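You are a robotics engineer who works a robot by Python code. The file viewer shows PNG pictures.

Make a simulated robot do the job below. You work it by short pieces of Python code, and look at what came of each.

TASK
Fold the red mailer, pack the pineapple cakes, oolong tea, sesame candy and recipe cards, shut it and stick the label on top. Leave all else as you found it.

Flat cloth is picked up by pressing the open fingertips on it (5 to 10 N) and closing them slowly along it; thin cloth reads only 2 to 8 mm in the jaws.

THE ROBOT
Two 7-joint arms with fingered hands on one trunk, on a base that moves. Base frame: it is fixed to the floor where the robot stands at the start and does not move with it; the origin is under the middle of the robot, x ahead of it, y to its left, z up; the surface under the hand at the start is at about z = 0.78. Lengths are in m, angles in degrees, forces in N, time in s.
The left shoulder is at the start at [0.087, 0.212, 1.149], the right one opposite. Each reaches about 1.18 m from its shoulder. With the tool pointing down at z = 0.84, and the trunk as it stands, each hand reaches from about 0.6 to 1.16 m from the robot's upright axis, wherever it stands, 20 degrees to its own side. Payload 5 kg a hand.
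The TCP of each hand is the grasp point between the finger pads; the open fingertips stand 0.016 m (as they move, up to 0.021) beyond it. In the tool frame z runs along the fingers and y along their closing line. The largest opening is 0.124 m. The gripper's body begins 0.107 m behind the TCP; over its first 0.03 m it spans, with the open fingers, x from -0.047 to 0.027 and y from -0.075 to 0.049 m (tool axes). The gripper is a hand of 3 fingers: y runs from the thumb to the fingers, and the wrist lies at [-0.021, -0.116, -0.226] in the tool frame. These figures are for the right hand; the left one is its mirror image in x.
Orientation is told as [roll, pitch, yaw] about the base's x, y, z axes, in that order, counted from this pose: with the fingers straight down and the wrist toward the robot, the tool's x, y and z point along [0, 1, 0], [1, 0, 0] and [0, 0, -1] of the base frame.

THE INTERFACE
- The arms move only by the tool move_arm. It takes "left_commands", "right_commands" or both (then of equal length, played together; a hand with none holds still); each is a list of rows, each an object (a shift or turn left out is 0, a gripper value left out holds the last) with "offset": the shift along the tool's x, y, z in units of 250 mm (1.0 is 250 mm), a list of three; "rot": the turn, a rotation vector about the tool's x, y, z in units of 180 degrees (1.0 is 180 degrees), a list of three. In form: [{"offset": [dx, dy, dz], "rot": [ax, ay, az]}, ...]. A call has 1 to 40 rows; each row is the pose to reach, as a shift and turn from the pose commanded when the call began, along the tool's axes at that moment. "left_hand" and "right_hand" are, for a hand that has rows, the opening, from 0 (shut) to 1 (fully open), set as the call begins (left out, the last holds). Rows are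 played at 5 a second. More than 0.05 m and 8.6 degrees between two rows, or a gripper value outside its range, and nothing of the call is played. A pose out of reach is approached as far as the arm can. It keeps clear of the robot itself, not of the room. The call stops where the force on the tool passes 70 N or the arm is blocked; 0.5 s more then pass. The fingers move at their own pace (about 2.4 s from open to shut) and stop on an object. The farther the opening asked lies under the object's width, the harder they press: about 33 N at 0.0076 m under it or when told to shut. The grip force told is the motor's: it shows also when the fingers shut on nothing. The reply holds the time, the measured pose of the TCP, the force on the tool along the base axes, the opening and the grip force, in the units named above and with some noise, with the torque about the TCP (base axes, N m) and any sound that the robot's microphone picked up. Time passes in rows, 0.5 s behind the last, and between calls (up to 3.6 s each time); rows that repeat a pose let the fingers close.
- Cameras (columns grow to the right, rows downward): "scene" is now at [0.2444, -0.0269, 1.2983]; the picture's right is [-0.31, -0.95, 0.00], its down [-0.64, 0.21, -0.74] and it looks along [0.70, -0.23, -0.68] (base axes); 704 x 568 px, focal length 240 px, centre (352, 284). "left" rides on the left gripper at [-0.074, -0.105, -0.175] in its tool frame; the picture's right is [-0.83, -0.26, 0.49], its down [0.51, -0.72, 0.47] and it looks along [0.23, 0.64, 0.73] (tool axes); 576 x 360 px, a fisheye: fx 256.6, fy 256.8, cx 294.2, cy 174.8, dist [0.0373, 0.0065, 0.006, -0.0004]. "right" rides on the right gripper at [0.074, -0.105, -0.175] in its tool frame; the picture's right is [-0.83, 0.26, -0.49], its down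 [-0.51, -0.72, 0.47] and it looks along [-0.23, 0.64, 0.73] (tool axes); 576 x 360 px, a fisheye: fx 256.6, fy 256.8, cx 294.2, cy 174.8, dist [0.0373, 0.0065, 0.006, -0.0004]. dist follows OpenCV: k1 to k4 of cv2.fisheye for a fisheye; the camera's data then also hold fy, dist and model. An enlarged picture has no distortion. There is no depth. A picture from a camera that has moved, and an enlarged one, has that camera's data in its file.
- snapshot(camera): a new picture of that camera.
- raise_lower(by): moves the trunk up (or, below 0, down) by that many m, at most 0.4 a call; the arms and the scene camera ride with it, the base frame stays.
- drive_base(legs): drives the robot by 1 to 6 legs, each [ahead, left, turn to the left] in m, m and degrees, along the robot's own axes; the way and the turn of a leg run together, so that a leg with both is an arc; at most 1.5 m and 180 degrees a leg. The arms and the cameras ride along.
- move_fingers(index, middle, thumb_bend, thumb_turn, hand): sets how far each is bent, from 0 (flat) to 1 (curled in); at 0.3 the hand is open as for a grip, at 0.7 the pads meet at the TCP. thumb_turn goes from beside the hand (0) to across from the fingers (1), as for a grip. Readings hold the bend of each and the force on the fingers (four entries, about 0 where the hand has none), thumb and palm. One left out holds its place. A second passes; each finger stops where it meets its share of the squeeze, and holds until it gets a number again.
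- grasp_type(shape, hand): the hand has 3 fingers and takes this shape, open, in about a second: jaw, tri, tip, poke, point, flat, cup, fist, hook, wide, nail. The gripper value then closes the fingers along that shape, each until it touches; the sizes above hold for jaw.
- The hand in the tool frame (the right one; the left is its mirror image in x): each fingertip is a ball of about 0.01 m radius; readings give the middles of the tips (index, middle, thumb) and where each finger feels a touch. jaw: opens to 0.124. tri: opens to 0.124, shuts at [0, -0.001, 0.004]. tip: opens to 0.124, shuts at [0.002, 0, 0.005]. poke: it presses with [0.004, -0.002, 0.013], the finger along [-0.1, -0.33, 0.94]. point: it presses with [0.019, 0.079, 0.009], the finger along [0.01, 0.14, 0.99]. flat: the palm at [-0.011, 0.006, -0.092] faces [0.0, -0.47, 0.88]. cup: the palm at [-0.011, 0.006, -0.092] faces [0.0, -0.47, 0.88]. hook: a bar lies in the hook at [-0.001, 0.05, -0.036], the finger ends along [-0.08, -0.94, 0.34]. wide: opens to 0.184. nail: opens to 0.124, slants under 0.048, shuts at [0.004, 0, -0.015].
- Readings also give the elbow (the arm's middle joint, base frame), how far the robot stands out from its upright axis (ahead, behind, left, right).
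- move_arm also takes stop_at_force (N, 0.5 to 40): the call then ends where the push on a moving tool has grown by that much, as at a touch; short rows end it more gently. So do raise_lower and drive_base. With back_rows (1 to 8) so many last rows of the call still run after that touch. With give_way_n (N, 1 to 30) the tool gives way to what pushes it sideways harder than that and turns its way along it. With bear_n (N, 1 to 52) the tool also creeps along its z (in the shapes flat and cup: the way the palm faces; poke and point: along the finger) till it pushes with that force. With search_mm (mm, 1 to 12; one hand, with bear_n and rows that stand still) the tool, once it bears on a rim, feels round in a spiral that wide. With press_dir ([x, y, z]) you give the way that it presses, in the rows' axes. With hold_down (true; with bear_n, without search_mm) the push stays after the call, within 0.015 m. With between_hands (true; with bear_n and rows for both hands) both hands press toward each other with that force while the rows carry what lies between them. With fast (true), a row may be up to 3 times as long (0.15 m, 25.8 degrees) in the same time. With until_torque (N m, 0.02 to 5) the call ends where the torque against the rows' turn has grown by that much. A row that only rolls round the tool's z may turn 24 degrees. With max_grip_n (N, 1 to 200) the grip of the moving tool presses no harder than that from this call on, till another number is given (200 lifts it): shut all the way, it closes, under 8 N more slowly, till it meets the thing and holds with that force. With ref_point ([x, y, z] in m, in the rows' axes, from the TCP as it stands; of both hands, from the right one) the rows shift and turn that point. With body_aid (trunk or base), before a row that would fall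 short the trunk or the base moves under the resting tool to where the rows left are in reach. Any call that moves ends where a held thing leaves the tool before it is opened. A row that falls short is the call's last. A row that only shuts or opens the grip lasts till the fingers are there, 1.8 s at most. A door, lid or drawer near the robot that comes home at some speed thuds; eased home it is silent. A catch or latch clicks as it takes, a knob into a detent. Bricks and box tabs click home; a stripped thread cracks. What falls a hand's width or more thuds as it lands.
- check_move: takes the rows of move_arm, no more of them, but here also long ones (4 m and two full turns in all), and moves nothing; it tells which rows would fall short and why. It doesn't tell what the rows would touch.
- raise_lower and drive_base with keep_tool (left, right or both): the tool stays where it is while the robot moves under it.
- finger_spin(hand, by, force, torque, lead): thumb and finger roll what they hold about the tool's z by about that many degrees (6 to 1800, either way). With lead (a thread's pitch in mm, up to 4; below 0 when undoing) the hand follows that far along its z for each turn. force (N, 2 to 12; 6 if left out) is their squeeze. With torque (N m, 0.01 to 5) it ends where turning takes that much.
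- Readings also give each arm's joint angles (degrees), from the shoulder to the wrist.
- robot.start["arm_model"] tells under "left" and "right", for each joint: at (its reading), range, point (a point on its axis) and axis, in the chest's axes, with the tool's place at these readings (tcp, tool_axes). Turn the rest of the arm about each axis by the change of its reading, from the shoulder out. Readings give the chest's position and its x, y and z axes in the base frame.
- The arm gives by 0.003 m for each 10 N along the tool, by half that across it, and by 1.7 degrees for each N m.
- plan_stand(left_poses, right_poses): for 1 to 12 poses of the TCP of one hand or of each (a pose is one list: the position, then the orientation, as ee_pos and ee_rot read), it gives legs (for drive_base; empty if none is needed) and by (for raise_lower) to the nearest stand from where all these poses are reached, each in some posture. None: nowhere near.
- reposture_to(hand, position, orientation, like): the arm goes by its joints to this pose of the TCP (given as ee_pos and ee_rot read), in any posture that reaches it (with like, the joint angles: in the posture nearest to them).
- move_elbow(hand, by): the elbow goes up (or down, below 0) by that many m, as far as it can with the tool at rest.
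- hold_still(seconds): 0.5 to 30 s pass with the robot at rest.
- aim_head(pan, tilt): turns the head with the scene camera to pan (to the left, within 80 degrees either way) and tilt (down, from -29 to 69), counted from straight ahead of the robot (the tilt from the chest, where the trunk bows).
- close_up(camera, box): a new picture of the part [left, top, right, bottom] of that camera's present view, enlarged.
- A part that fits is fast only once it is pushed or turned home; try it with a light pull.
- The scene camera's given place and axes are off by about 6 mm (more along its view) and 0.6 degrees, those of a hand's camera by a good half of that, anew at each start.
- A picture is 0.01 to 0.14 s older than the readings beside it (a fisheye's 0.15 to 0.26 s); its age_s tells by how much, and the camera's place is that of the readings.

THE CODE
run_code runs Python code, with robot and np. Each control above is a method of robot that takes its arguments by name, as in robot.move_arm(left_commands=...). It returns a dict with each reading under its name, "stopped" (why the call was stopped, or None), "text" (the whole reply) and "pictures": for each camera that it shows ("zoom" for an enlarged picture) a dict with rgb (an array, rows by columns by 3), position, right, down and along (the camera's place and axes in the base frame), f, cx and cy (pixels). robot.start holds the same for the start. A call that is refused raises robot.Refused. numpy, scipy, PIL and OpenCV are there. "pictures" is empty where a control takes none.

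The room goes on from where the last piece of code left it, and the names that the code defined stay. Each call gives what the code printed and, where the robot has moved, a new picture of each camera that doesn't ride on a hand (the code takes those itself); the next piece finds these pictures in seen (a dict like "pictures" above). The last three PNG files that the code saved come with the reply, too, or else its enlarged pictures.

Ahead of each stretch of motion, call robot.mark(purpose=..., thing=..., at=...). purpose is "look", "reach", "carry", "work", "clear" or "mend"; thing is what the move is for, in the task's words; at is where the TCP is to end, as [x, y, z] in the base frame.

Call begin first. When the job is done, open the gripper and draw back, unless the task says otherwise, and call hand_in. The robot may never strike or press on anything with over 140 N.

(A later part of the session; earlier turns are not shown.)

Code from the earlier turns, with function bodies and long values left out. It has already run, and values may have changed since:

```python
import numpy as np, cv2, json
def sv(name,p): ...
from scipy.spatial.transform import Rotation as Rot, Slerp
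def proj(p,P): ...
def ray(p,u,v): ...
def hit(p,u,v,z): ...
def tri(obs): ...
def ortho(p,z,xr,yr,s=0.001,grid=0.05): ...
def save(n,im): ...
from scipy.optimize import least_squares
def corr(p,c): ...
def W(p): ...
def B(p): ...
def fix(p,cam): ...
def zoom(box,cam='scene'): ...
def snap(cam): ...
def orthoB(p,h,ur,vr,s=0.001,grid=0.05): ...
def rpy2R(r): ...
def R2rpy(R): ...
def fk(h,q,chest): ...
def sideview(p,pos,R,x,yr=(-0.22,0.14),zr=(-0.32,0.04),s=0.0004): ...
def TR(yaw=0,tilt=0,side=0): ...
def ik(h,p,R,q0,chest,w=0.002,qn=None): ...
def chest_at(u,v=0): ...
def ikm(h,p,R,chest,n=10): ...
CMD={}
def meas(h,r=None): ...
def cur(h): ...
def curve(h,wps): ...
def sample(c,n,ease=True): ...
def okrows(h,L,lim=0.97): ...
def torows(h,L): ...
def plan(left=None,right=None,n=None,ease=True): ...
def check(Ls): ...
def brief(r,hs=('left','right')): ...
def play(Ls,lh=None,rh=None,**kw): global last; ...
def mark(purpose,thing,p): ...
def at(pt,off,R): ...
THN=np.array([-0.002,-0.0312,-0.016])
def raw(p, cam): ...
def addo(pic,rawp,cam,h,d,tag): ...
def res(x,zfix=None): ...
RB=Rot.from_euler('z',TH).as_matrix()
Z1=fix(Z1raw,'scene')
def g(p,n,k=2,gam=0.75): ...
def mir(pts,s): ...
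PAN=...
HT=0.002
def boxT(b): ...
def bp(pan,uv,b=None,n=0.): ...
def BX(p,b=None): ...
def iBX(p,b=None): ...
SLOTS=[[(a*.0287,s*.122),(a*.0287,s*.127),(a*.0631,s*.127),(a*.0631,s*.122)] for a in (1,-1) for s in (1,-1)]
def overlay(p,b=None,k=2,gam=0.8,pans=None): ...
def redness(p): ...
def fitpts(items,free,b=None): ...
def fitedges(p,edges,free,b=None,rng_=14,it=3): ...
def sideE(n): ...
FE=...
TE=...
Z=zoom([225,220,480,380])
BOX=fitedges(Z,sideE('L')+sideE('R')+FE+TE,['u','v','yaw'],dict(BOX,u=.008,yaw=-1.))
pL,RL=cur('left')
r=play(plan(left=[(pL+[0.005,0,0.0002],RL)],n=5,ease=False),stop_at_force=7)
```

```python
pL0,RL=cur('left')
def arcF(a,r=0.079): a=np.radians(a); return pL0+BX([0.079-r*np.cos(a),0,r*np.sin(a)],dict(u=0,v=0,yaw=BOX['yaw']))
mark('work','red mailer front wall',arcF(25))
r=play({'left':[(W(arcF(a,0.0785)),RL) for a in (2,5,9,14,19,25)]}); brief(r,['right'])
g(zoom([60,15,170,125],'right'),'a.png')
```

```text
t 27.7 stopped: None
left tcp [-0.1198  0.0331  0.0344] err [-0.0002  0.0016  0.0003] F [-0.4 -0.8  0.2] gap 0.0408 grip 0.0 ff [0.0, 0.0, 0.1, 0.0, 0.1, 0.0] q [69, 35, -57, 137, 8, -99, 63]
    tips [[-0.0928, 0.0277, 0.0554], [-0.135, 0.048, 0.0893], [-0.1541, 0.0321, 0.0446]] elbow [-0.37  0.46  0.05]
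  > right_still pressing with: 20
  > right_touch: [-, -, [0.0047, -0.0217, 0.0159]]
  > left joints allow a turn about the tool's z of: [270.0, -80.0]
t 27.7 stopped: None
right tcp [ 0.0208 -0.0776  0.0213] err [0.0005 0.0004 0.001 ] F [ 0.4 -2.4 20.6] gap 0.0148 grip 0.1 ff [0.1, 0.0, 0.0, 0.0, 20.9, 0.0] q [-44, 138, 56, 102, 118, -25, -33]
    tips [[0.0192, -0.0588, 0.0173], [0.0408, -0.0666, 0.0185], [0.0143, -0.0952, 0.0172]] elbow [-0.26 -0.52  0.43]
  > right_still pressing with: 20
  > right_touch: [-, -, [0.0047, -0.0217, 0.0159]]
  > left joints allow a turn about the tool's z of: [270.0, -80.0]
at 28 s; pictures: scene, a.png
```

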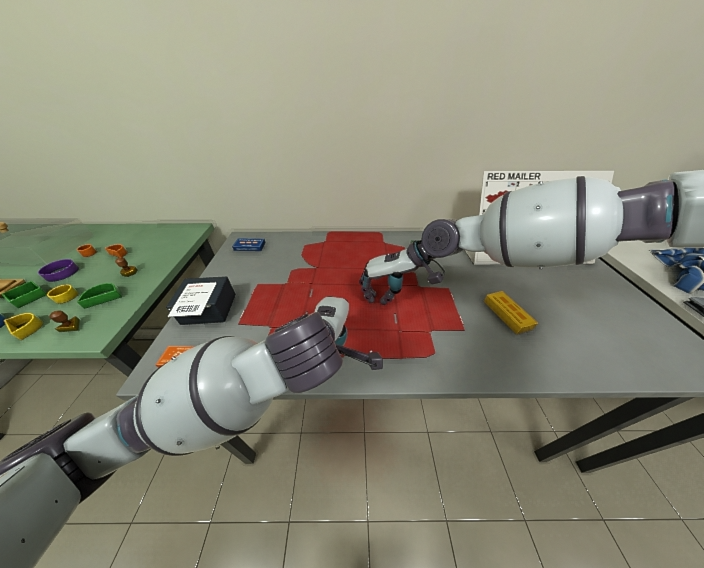

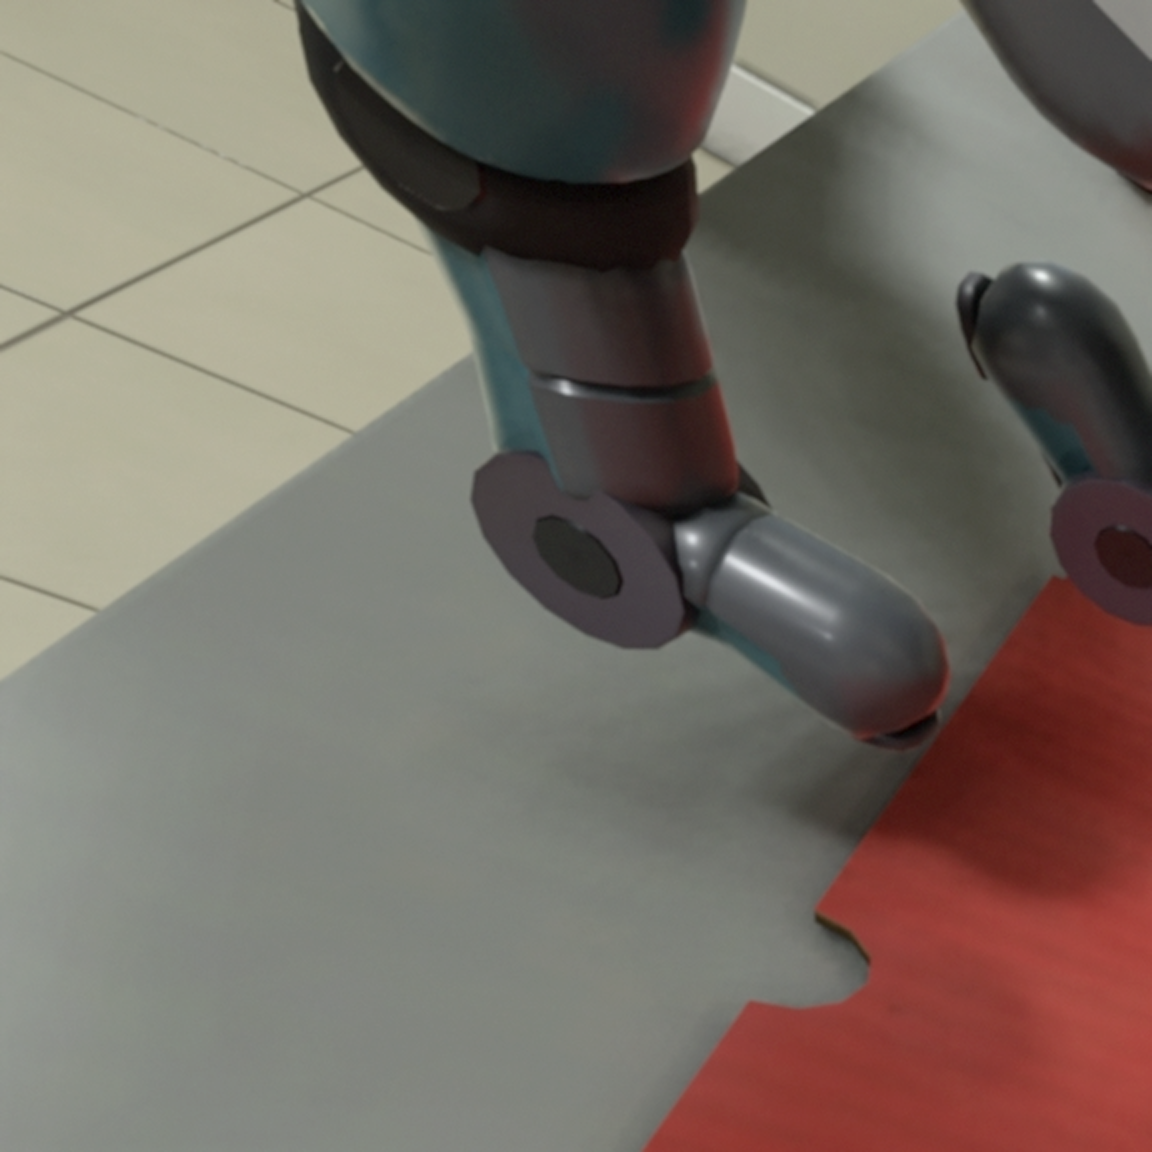

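```python
Z=zoom([225,220,480,380]); BOX=fitedges(Z,sideE('L')+sideE('R')+TE,['u','v','yaw']); b=fitedges(Z,FE,['front'])
Lc=snap('left'); Rc=snap('right'); fitedges(Lc,FE,['front']); fitedges(Rc,FE,['front'])
save('a.png',overlay(Lc)); g(zoom([290,190,400,300],'left'),'b.png')
```

```text
{'u': 0.0129, 'v': -0.001, 'yaw': -2.5269} 83 of 90 med px 0.25
{'front': 0.4432} 16 of 36 med px 0.35
{'front': 1.7233} 30 of 36 med px 0.25
{'front': -1.0949} 17 of 36 med px 0.02
at 28 s; pictures: a.png, b.png
```

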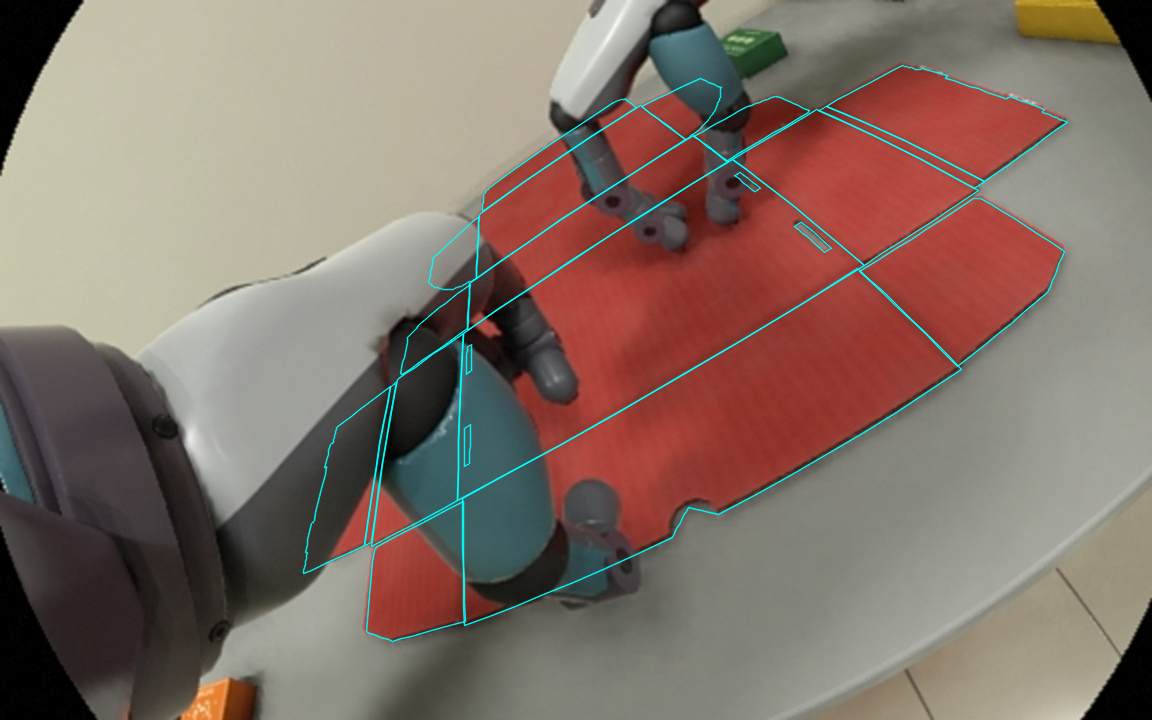

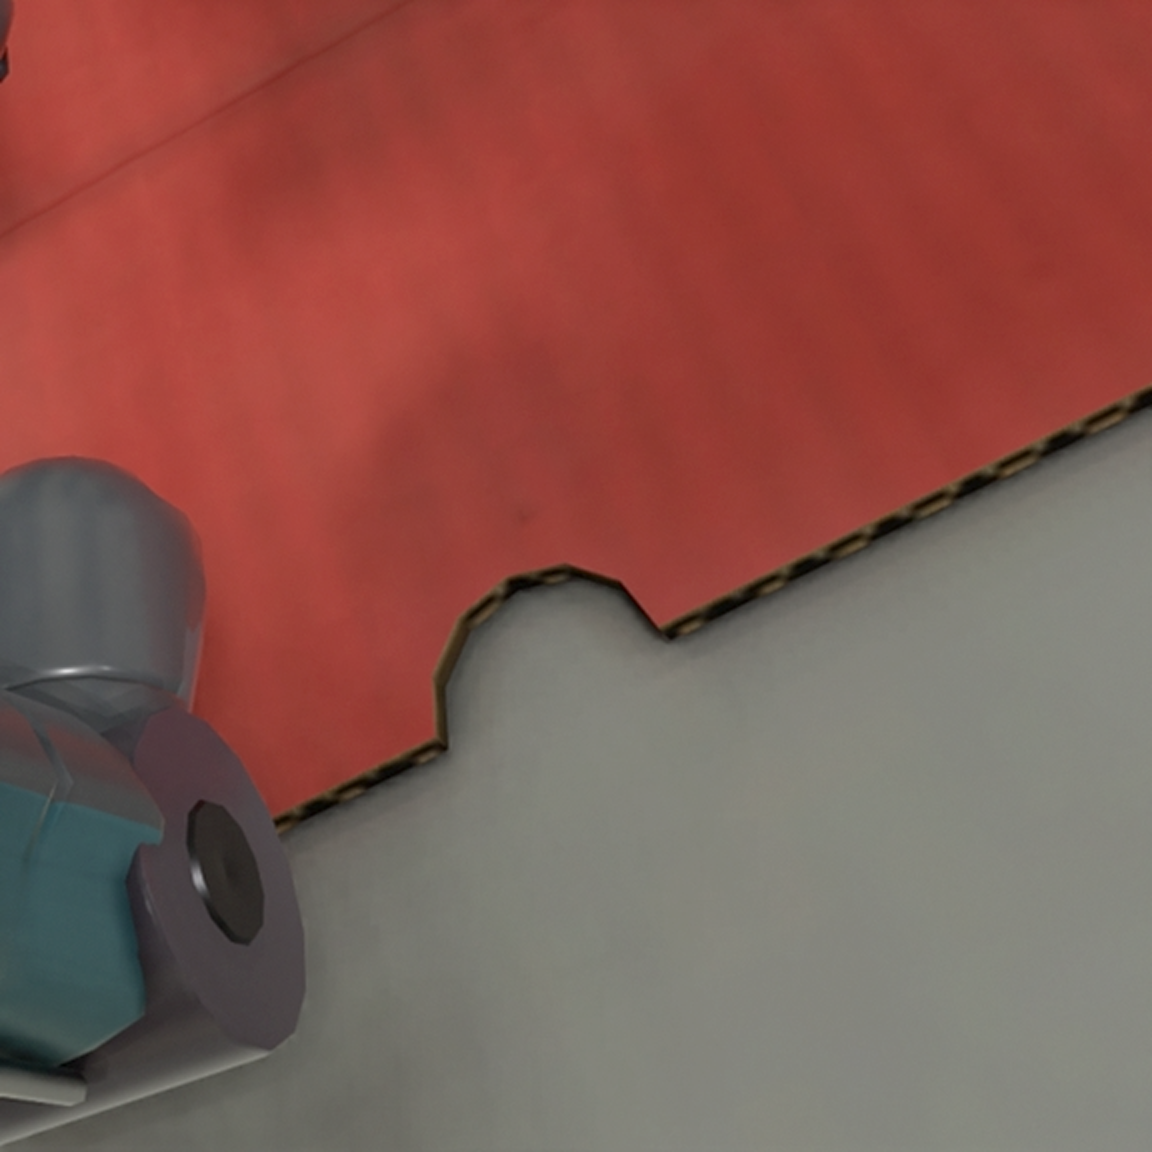

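```python
pR,RR=cur('right'); R2=TR(70,1)
tg=np.array([0.04,-0.03,0.026])
mark('reach','red mailer floor',tg-[0,0,0.009])
Ls=plan(right=[(pR+[0.002,0.003,0.016],RR),(tg+[0,0,0.012],R2),(tg,R2)],n=10); print(check(Ls).split('\n')[0])
r=play(Ls,rh=1.0)
r=play(plan(right=[(tg-[0,0,0.016],R2)],n=5,ease=False),stop_at_force=5)
```

```text
every row is in reach
t 30.2 stopped: None
right tcp [ 0.04   -0.0277  0.0164] err [0. 0. 0.] F [0.1 0.2 2.1] gap 0.1167 grip 0.1 ff [0.0, 1.0, 0.0, 0.0, 0.9, 0.0] q [-45, 145, 58, 97, 115, -27, -26]
    tips [[0.0565, 0.0427, 0.0141], [0.0801, 0.0349, 0.0129], [0.0139, -0.0963, 0.013]] elbow [-0.23 -0.46  0.43]
  > right_touch: [-, [-0.0143, 0.075, 0.0156], [0.0003, -0.0729, 0.0124]]
  > right joints allow a turn about the tool's z of: [0.0, -30.0]
t 31.5 stopped: stopped in row 4 (right hand): the force on the tool changed by as much as was asked; the commanded pose now lies on the row's line, as far along as the tool got
right tcp [ 0.0391 -0.0288  0.0176] err [0. 0. 0.] F [-0.  -1.2  0.9] gap 0.1159 grip 0.1 ff [0.0, 0.4, 0.0, 0.0, 0.6, 0.0] q [-45, 145, 57, 97, 115, -27, -25]
    tips [[0.0557, 0.0417, 0.015], [0.0781, 0.034, 0.0148], [0.014, -0.0965, 0.0143]] elbow [-0.22 -0.47  0.44]
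  > right_touch: [-, [-0.0098, 0.0754, 0.0156], [0.0002, -0.0729, 0.012]]
  > right joints allow a turn about the tool's z of: [0.0, -30.0]
  > stopped in row 4 (right hand): the force on the tool changed by as much as was asked; the commanded pose now lies on the row's line, as far along as the tool got
at 32 s; pictures: scene
```

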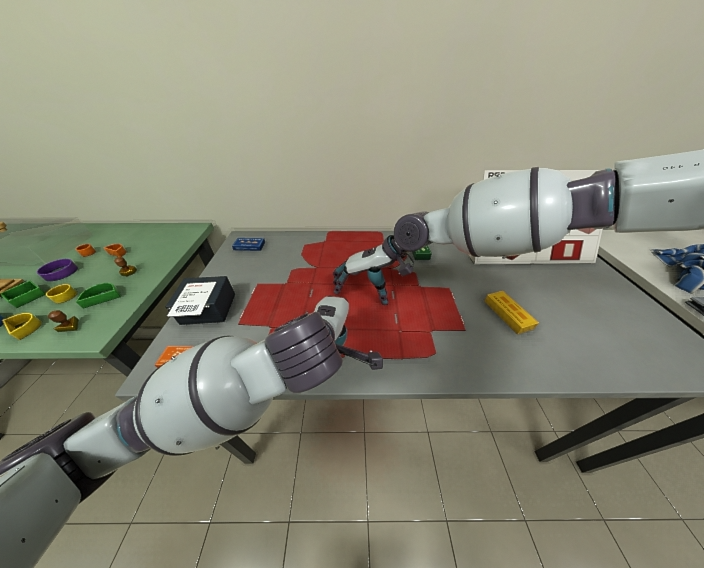

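```python
Z=zoom([225,220,480,380]); BOX=fitedges(Z,sideE('L')+sideE('R')+TE,['u','v','yaw'])
Ztea=zoom([385,215,475,285]); Zcards=zoom([205,210,305,290]); Zcard=zoom([470,165,620,285]); Zcakes=zoom([465,270,565,350]); Zdisp=zoom([150,260,250,340])
d=BOX['u']+0.202; print('drag',d)
mark('work','red mailer (draw it to the table edge)',cur('right')[0]-[d,0,0])
r=play({'right':[CMD['right']]*4},bear_n=10,hold_down=True)
r=robot.drive_base(legs=[[-float(d),0,0]]); last=r
for h in ('left','right'): CMD[h]=meas(h)
brief(r); print(r['robot x, y, heading'])
Z=zoom([225,190,480,380]); g(Z,'a.png'); g(Zcard,'b.png')
```

```text
{'u': 0.0124, 'v': -0.0019, 'yaw': -2.4786} 82 of 90 med px 0.25
drag 0.21435944655339959
t 33.5 stopped: None
right tcp [ 0.0393 -0.0293  0.0171] err [0. 0. 0.] F [-1.4 -1.6 10.4] gap 0.1153 grip 0.0 ff [0.0, 7.5, 0.1, 0.0, 2.7, 0.1] q [-46, 145, 58, 97, 115, -27, -26]
    tips [[0.0555, 0.0413, 0.015], [0.078, 0.0328, 0.0149], [0.0135, -0.0979, 0.0125]] elbow [-0.23 -0.47  0.43]
  > left_mean force: [-0.03, -0.06, 0.08]
  > right_mean force: [-0.35, -0.46, 8.07]
  > right_still pressing with: 10
  > right_touch: [-, [-0.0119, 0.0754, 0.0175], [0.001, -0.0718, 0.0114]]
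  > right joints allow a turn about the tool's z of: [0.0, -30.0]
t 35.8 stopped: None
left tcp [-0.3344  0.0296  0.0333] err [0. 0. 0.] F [-0.4  0.6  0.7] gap 0.0408 grip 0.0 ff [0.0, 0.0, 0.0, 0.1, 0.0, 0.1] q [69, 35, -56, 137, 8, -99, 62]
    tips [[-0.3075, 0.024, 0.0544], [-0.3496, 0.0446, 0.0882], [-0.3686, 0.0288, 0.0434]] elbow [-0.58  0.46  0.05]
right tcp [-0.177  -0.0328  0.0178] err [0. 0. 0.] F [-4.  -0.1 11.3] gap 0.112 grip 0.0 ff [0.1, 5.8, 0.0, 0.0, 5.6, 0.0] q [-45, 145, 57, 97, 114, -27, -26]
    tips [[-0.1603, 0.0377, 0.0154], [-0.1389, 0.028, 0.0149], [-0.203, -0.0956, 0.0136]] elbow [-0.45 -0.47  0.43]
  > right_touch: [-, [-0.0123, 0.0725, 0.0162], [0.0067, -0.0759, 0.0119]]
[-0.1671, -0.3303, 13.9]
at 36 s; pictures: scene, a.png, b.png
```

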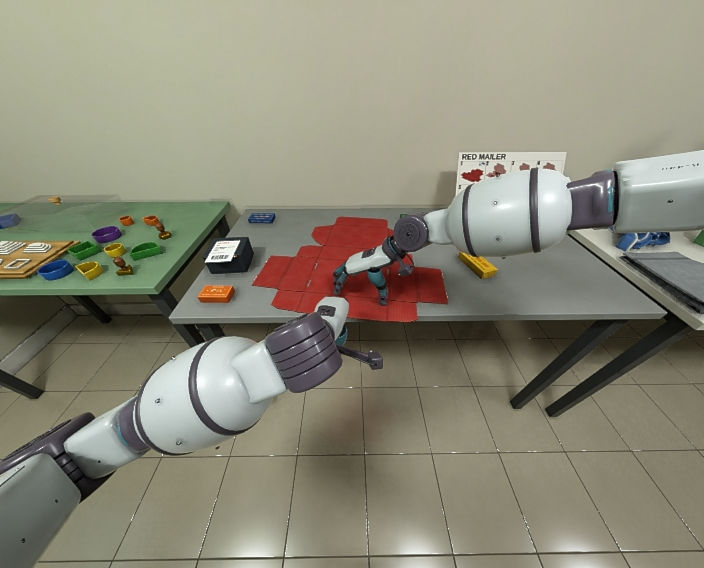

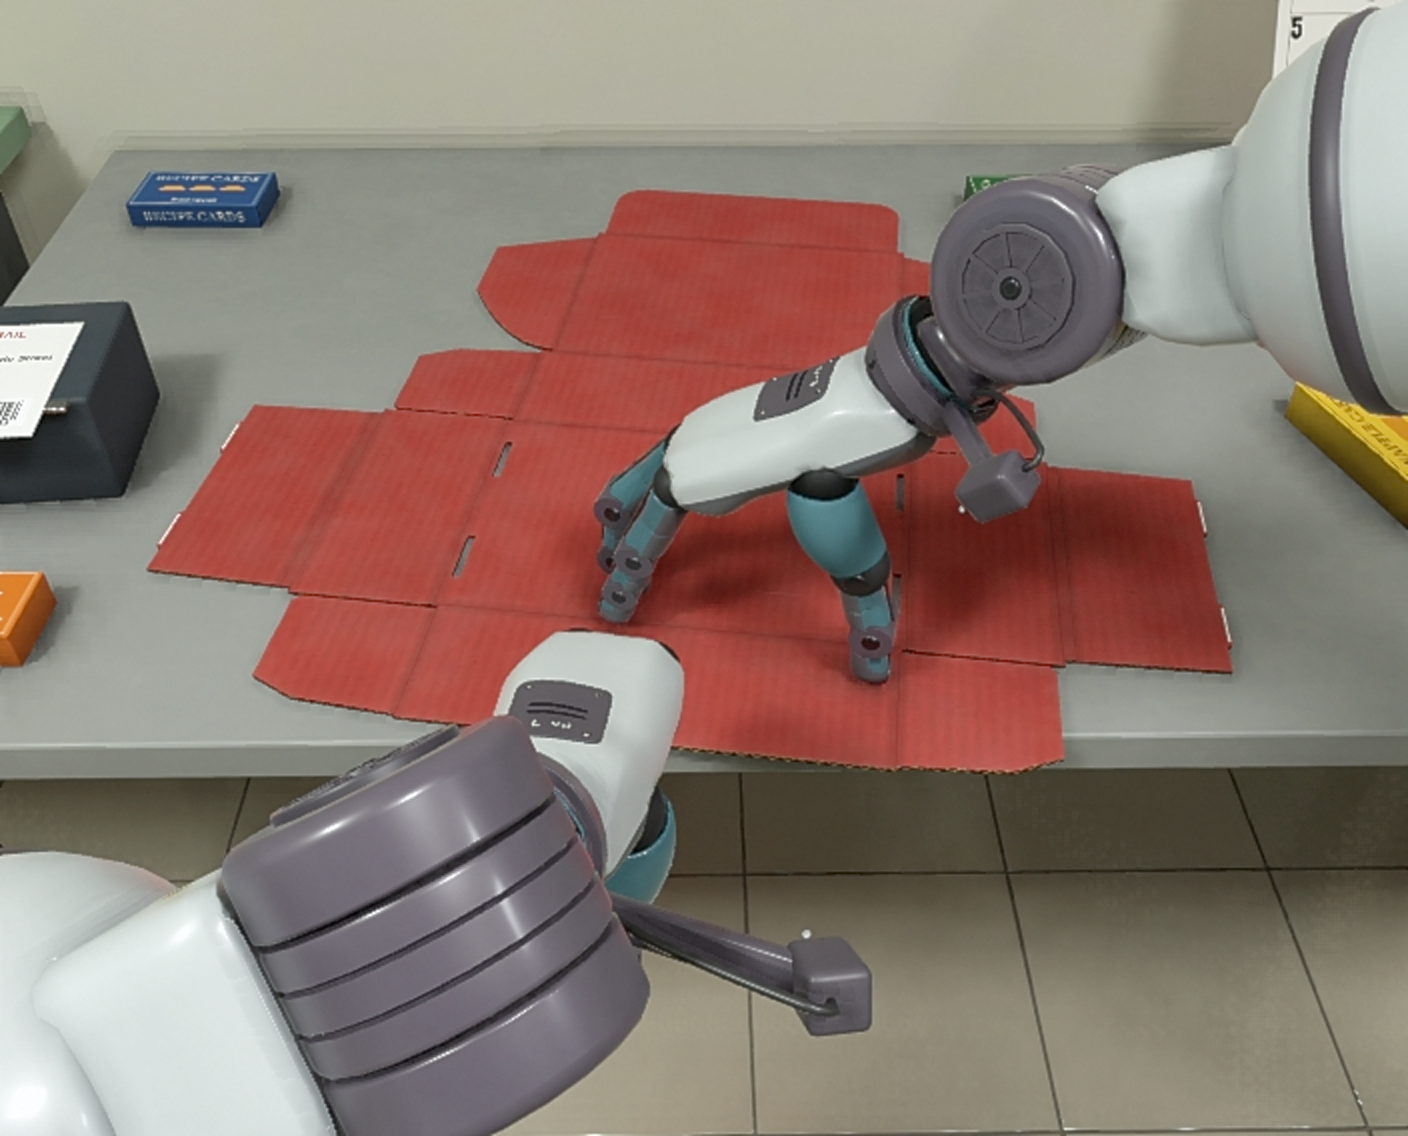

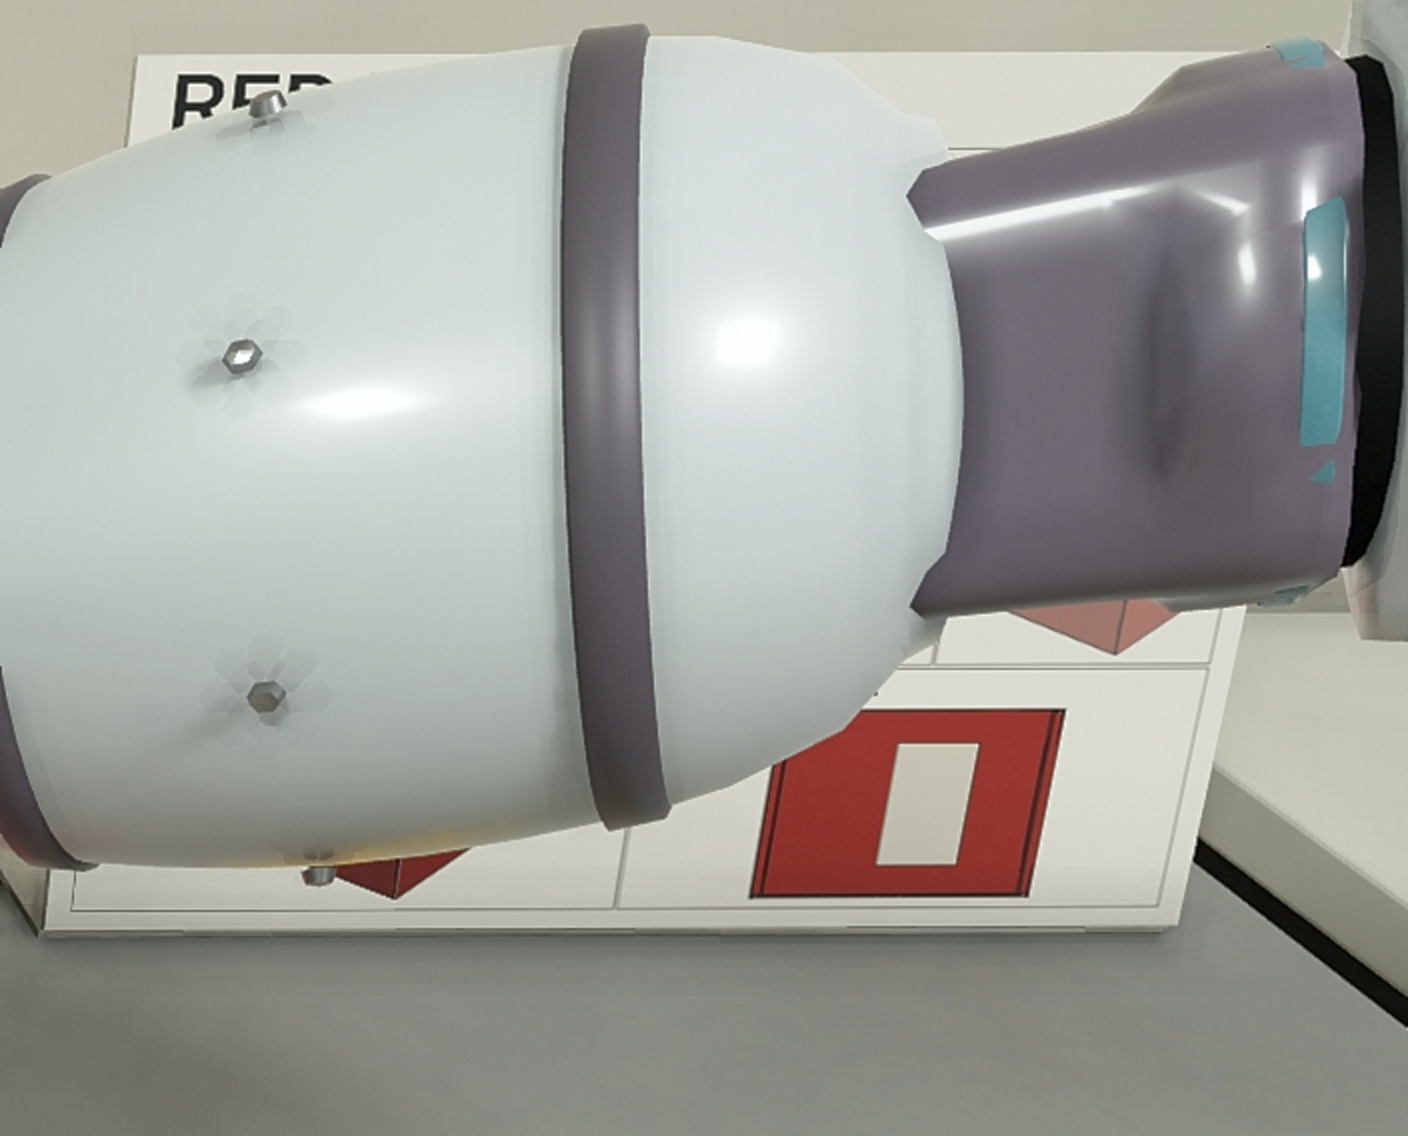

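```python
BOX=fitpts([(Z,'inL',(-.0807,.3013),(148/2,570/2)),(Z,'inR',(-.0807,-.3013),(1232/2,671/2)),(Z,'inL',(.0807,.3013),(254/2,405/2)),(Z,'inR',(.0807,-.3013),(1191/2,480/2))],['u','v','yaw'])
BOX=fitedges(Z,sideE('L')+sideE('R')+TE,['u','v','yaw'])
print([np.round(bp('front',(-.1693,v)),4).tolist() for v in (.128,0,-.128)],bp('efR',(-.1633,-.1846)))
save('a.png',orthoB(Z,0.0,(-0.3,0.45),(-0.45,0.5),0.0008,0.05))
H=cv2.getPerspectiveTransform(np.float32([[752,897],[1029,896],[1066,709],[781,710]]),np.float32([[.134,-.089],[-.134,-.089],[-.134,.089],[.134,.089]]))
print(cv2.perspectiveTransform(np.float32([[[876,864],[957,864],[979,743],[897,743]]]),H))
Lc=snap('left'); save('b.png',overlay(Lc))
```

```text
{'u': -0.0785, 'v': -0.0018, 'yaw': -8.456} res mm [0.1 0.1 0.7 0.6]
{'u': -0.0782, 'v': -0.001, 'yaw': -8.5473} 81 of 90 med px 0.24
[[-0.2266, 0.1508, 0.002], [-0.2456, 0.0242, 0.002], [-0.2647, -0.1024, 0.002]] [-0.26712958 -0.15924293  0.002     ]
[[[ 0.01950209 -0.05725869]
  [-0.05852767 -0.05754103]
  [-0.05807015  0.05764867]
  [ 0.01948     0.05791911]]]
at 38 s; pictures: a.png, b.png
```

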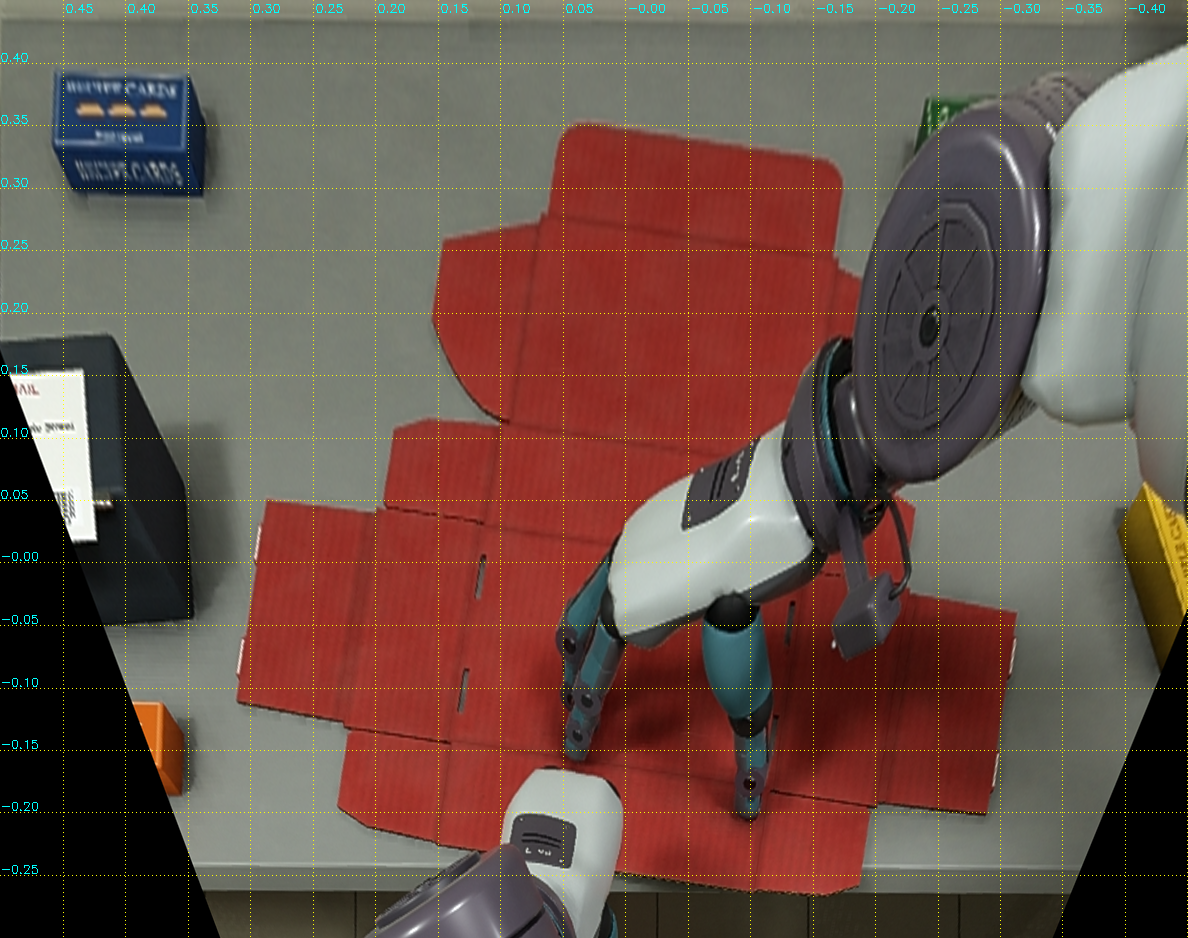

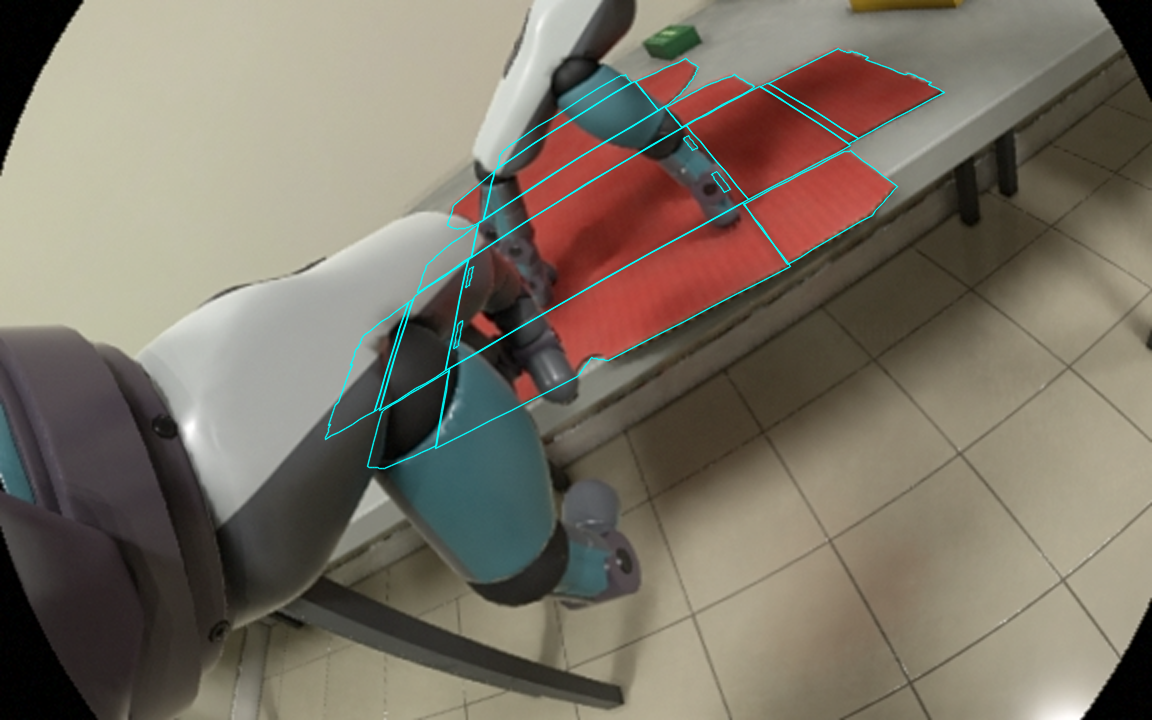

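```python
print(last['text'].split('chest position')[1][:200])
for yaw in (70,55,40):
  for uu in (0.02,0.0):
    tg=BX([uu,-0.045,0.02]); Ls=plan(right=[(cur('right')[0]+[0.01,0,0.015],cur('right')[1]),(tg+[0,0,0.012],TR(yaw,1)),(tg,TR(yaw,1))])
    print(yaw,uu,check(Ls).split('\n')[0][:260])
```

```text
: [-0.0952, -0.3117, 1.159]
chest axes: [[0.8154, 0.1971, -0.5443], [-0.2349, 0.972, 0.0001], [0.5291, 0.1278, 0.8389]]
head pan, tilt: [0.1, 41.9]
70 0.02 right hand would fall short: row 4 (row 4: joint 2 at its end (1 is at the shoulder); short by 0.012 m and 0.0 degrees; another posture of the arm reaches the last pose; with body_aid the robot looks for a place from which the rows are in reach)
70 0.0 every row is in reach
55 0.02 every row is in reach
55 0.0 every row is in reach
40 0.02 every row is in reach
40 0.0 every row is in reach
at 41 s; pictures: scene
```

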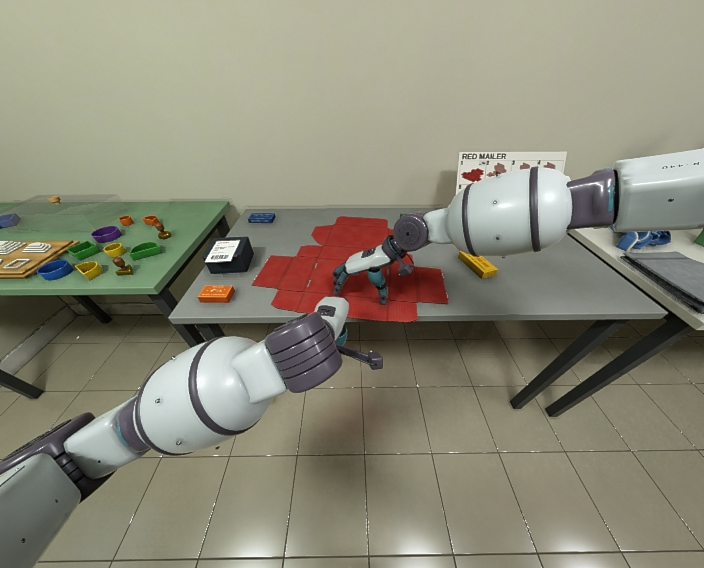

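```python
def play(Ls,lh=None,rh=None,quiet=False,**kw):
    global last
    a={h+'_commands':torows(h,L) for h,L in Ls.items()}
    if lh is not None: a['left_hand']=float(lh)
    if rh is not None: a['right_hand']=float(rh)
    r=robot.move_arm(**a,**kw); last=r
    for h,L in Ls.items(): CMD[h]=L[-1]
    if not quiet: brief(r,list(Ls))
    for h,L in Ls.items():
        p,R=meas(h); Fv=np.array(r[h+'_ft_force']); e=np.linalg.norm(p-L[-1][0])
        if 'bear_n' in kw: CMD[h]=(p+R[:,2]*0.00045*kw['bear_n'],R)
        elif r['stopped']: CMD[h]=(p,R)
        elif np.linalg.norm(Fv)<2.5 and e>0.0035: CMD[h]=(p,R)
    return r
p,R=meas('right'); CMD['right']=(p-np.array([0,0,0.0047]),R)
RL=TR(-8.5,33)
def ballF(a,r,v,n=-0.012): return bp('front',(-0.0875-r,v),dict(BOX,front=a),n)
b0=ballF(0,0.078,-0.108); b0[2]=-0.016; print(b0)
tg=BX([0.015,-0.045,0.0205])
Ls=plan(right=[(cur('right')[0]+[0.004,0,0.02],cur('right')[1]),(tg+[-0.02,0,0.012],TR(58,1)),(tg+[0,0,0.003],TR(55,1))],
        left=[(at(b0+[-0.06,0.04,0.012],THN,TR(-7,27)),TR(-7,27)),(at(b0+[-0.014,0,0],THN,RL),RL)],n=8)
print(check(Ls).split('\n')[0])
mark('reach','red mailer front wall',at(b0,THN,RL))
r=play(Ls)
r=play(plan(right=[(tg-[0,0,0.012],TR(55,1))],n=5,ease=False),stop_at_force=5)
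Lc=snap('left'); save('a.png',overlay(Lc)); Rc=snap('right'); save('b.png',overlay(Rc))
```

```text
[-0.25792042 -0.08316671 -0.016     ]
every row is in reach
t 45.4 stopped: None
left tcp [-0.2358 -0.0855 -0.0115] err [0.0013 0.0009 0.0009] F [-0.3  0.5  0.4] gap 0.0415 grip 0.1 ff [0.0, 0.0, 0.1, 0.0, 0.0, 0.1] q [70, 25, -68, 120, -19, -78, 67]
    tips [[-0.2186, -0.0921, 0.0179], [-0.2679, -0.0666, 0.0342], [-0.2714, -0.0831, -0.0142]] elbow [-0.56  0.38  0.02]
right tcp [-0.0689 -0.046   0.0259] err [0.0011 0.0017 0.0024] F [0.  0.6 0.1] gap 0.1213 grip 0.0 ff [0.0, 0.1, 0.0, 0.1, 0.0, 0.0] q [-54, 147, 71, 83, 102, -35, -11]
    tips [[-0.0348, 0.0178, 0.023], [-0.0137, 0.0043, 0.023], [-0.111, -0.1049, 0.0224]] elbow [-0.43 -0.45  0.38]
  > left joints allow a turn about the tool's z of: [310.0, -110.0]
  > right joints allow a turn about the tool's z of: [40.0, -10.0]
t 47.1 stopped: stopped in row 5 (right hand): the force on the tool changed by as much as was asked; the commanded pose now lies on the row's line, as far along as the tool got
right tcp [-0.068  -0.0462  0.0166] err [0.0021 0.0015 0.0081] F [ 0.6 -0.8  2.6] gap 0.1221 grip 0.1 ff [0.0, 1.8, 0.0, 0.0, 0.5, 0.1] q [-56, 146, 73, 83, 100, -35, -11]
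    tips [[-0.0337, 0.0176, 0.0142], [-0.0134, 0.0036, 0.0131], [-0.1101, -0.105, 0.0126]] elbow [-0.43 -0.45  0.37]
  > right_touch: [-, [-0.0124, 0.0748, 0.0162], [-0.0003, -0.0731, 0.0119]]
  > right joints allow a turn about the tool's z of: [40.0, -10.0]
  > stopped in row 5 (right hand): the force on the tool changed by as much as was asked; the commanded pose now lies on the row's line, as far along as the tool got
at 47 s; pictures: scene, a.png, b.png
```

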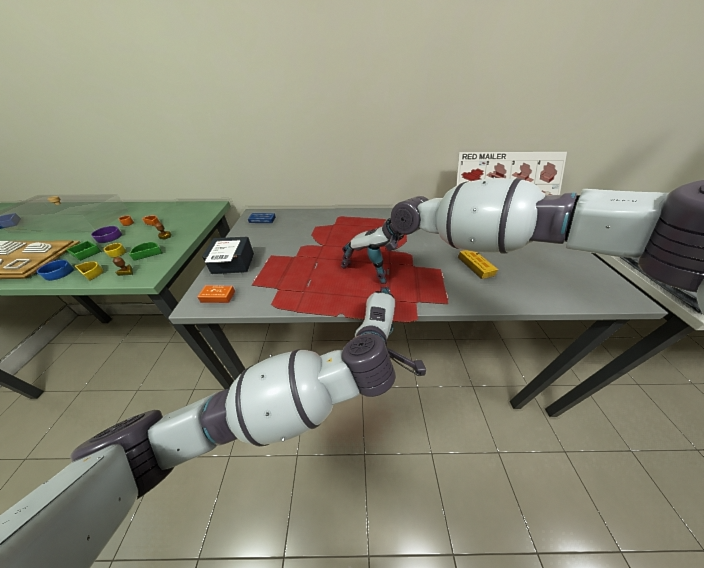

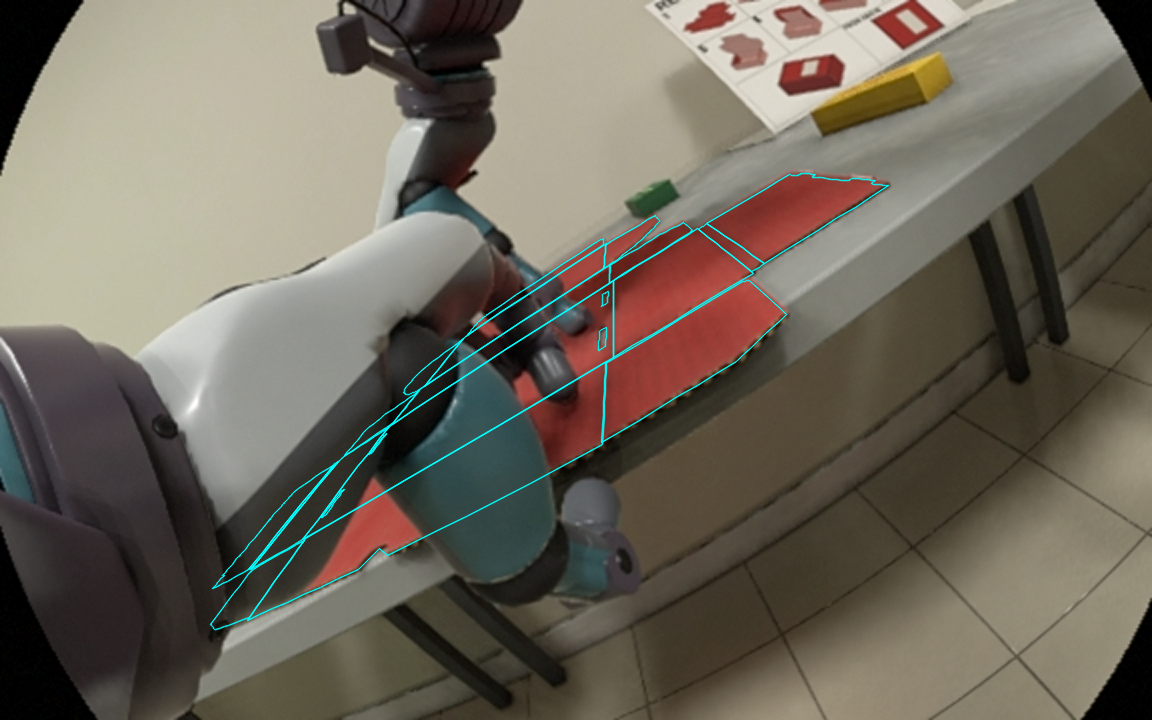

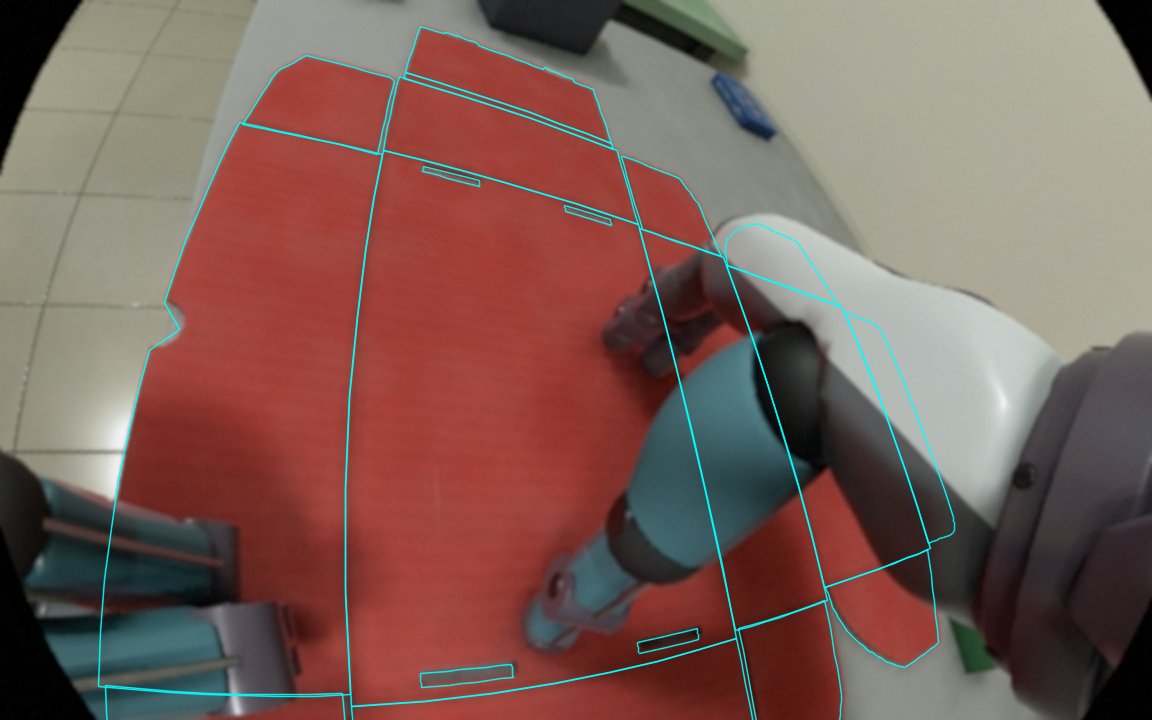

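```python
mark('work','red mailer front wall',at(ballF(25,0.066,-0.085),THN,RL))
r=play({'right':[CMD['right']]*3},bear_n=15,hold_down=True,quiet=True)
b1=b0+[0.001,0,0]
r=play(plan(left=[(at(b1,THN,RL),RL)],n=3,ease=False),stop_at_force=3)
pL,_=cur('left'); bs=pL+RB.T@RL@THN
L=[bs+[0,0,0.008],bs+[0.0005,0,0.018],ballF(13,0.072,-0.106),ballF(19,0.068,-0.10),ballF(25,0.066,-0.085)]
print(np.round(L,4))
r=play({'left':[(W(at(b,THN,RL)),RL) for b in L]})
Lc=snap('left'); save('a.png',overlay(Lc,dict(BOX,front=25))); Rc=snap('right'); save('b.png',overlay(Rc,dict(BOX,front=25)))
```

```text
t 49.8 stopped: None
left tcp [-0.222  -0.0868 -0.0123] err [ 0.0001 -0.0004  0.0001] F [-1.2 -0.4  0.5] gap 0.0415 grip 0.2 ff [0.1, 0.1, 0.0, 0.0, 0.1, 0.1] q [70, 25, -67, 118, -19, -76, 67]
    tips [[-0.2048, -0.0934, 0.0171], [-0.2541, -0.0679, 0.0334], [-0.2576, -0.0844, -0.015]] elbow [-0.56  0.38  0.02]
  > right_still pressing with: 15
  > right_touch: [-, [-0.012, 0.0751, 0.0153], [0.0002, -0.073, 0.0107]]
  > left joints allow a turn about the tool's z of: [100.0, -110.0]
[[-0.2569 -0.0832 -0.008 ]
 [-0.2564 -0.0832  0.002 ]
 [-0.2525 -0.082   0.0065]
 [-0.247  -0.0767  0.0128]
 [-0.2415 -0.0624  0.019 ]]
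t 51.3 stopped: None
left tcp [-0.2056 -0.0669  0.0206] err [ 0.0011 -0.0013 -0.002 ] F [-1.4 -0.8 -5.7] gap 0.042 grip 0.1 ff [0.0, 0.1, 0.0, 0.0, 5.3, 0.1] q [73, 27, -65, 119, -14, -76, 66]
    tips [[-0.1885, -0.0735, 0.05], [-0.2379, -0.0481, 0.0662], [-0.242, -0.0648, 0.0181]] elbow [-0.55  0.4   0.04]
  > left_touch: [-, -, [-0.0036, -0.0252, -0.0221]]
  > right_still pressing with: 15
  > right_touch: [-, [-0.0119, 0.0802, 0.0153], [0.0055, -0.0775, 0.0111]]
  > left joints allow a turn about the tool's z of: [300.0, -110.0]
at 52 s; pictures: scene, a.png, b.png
```

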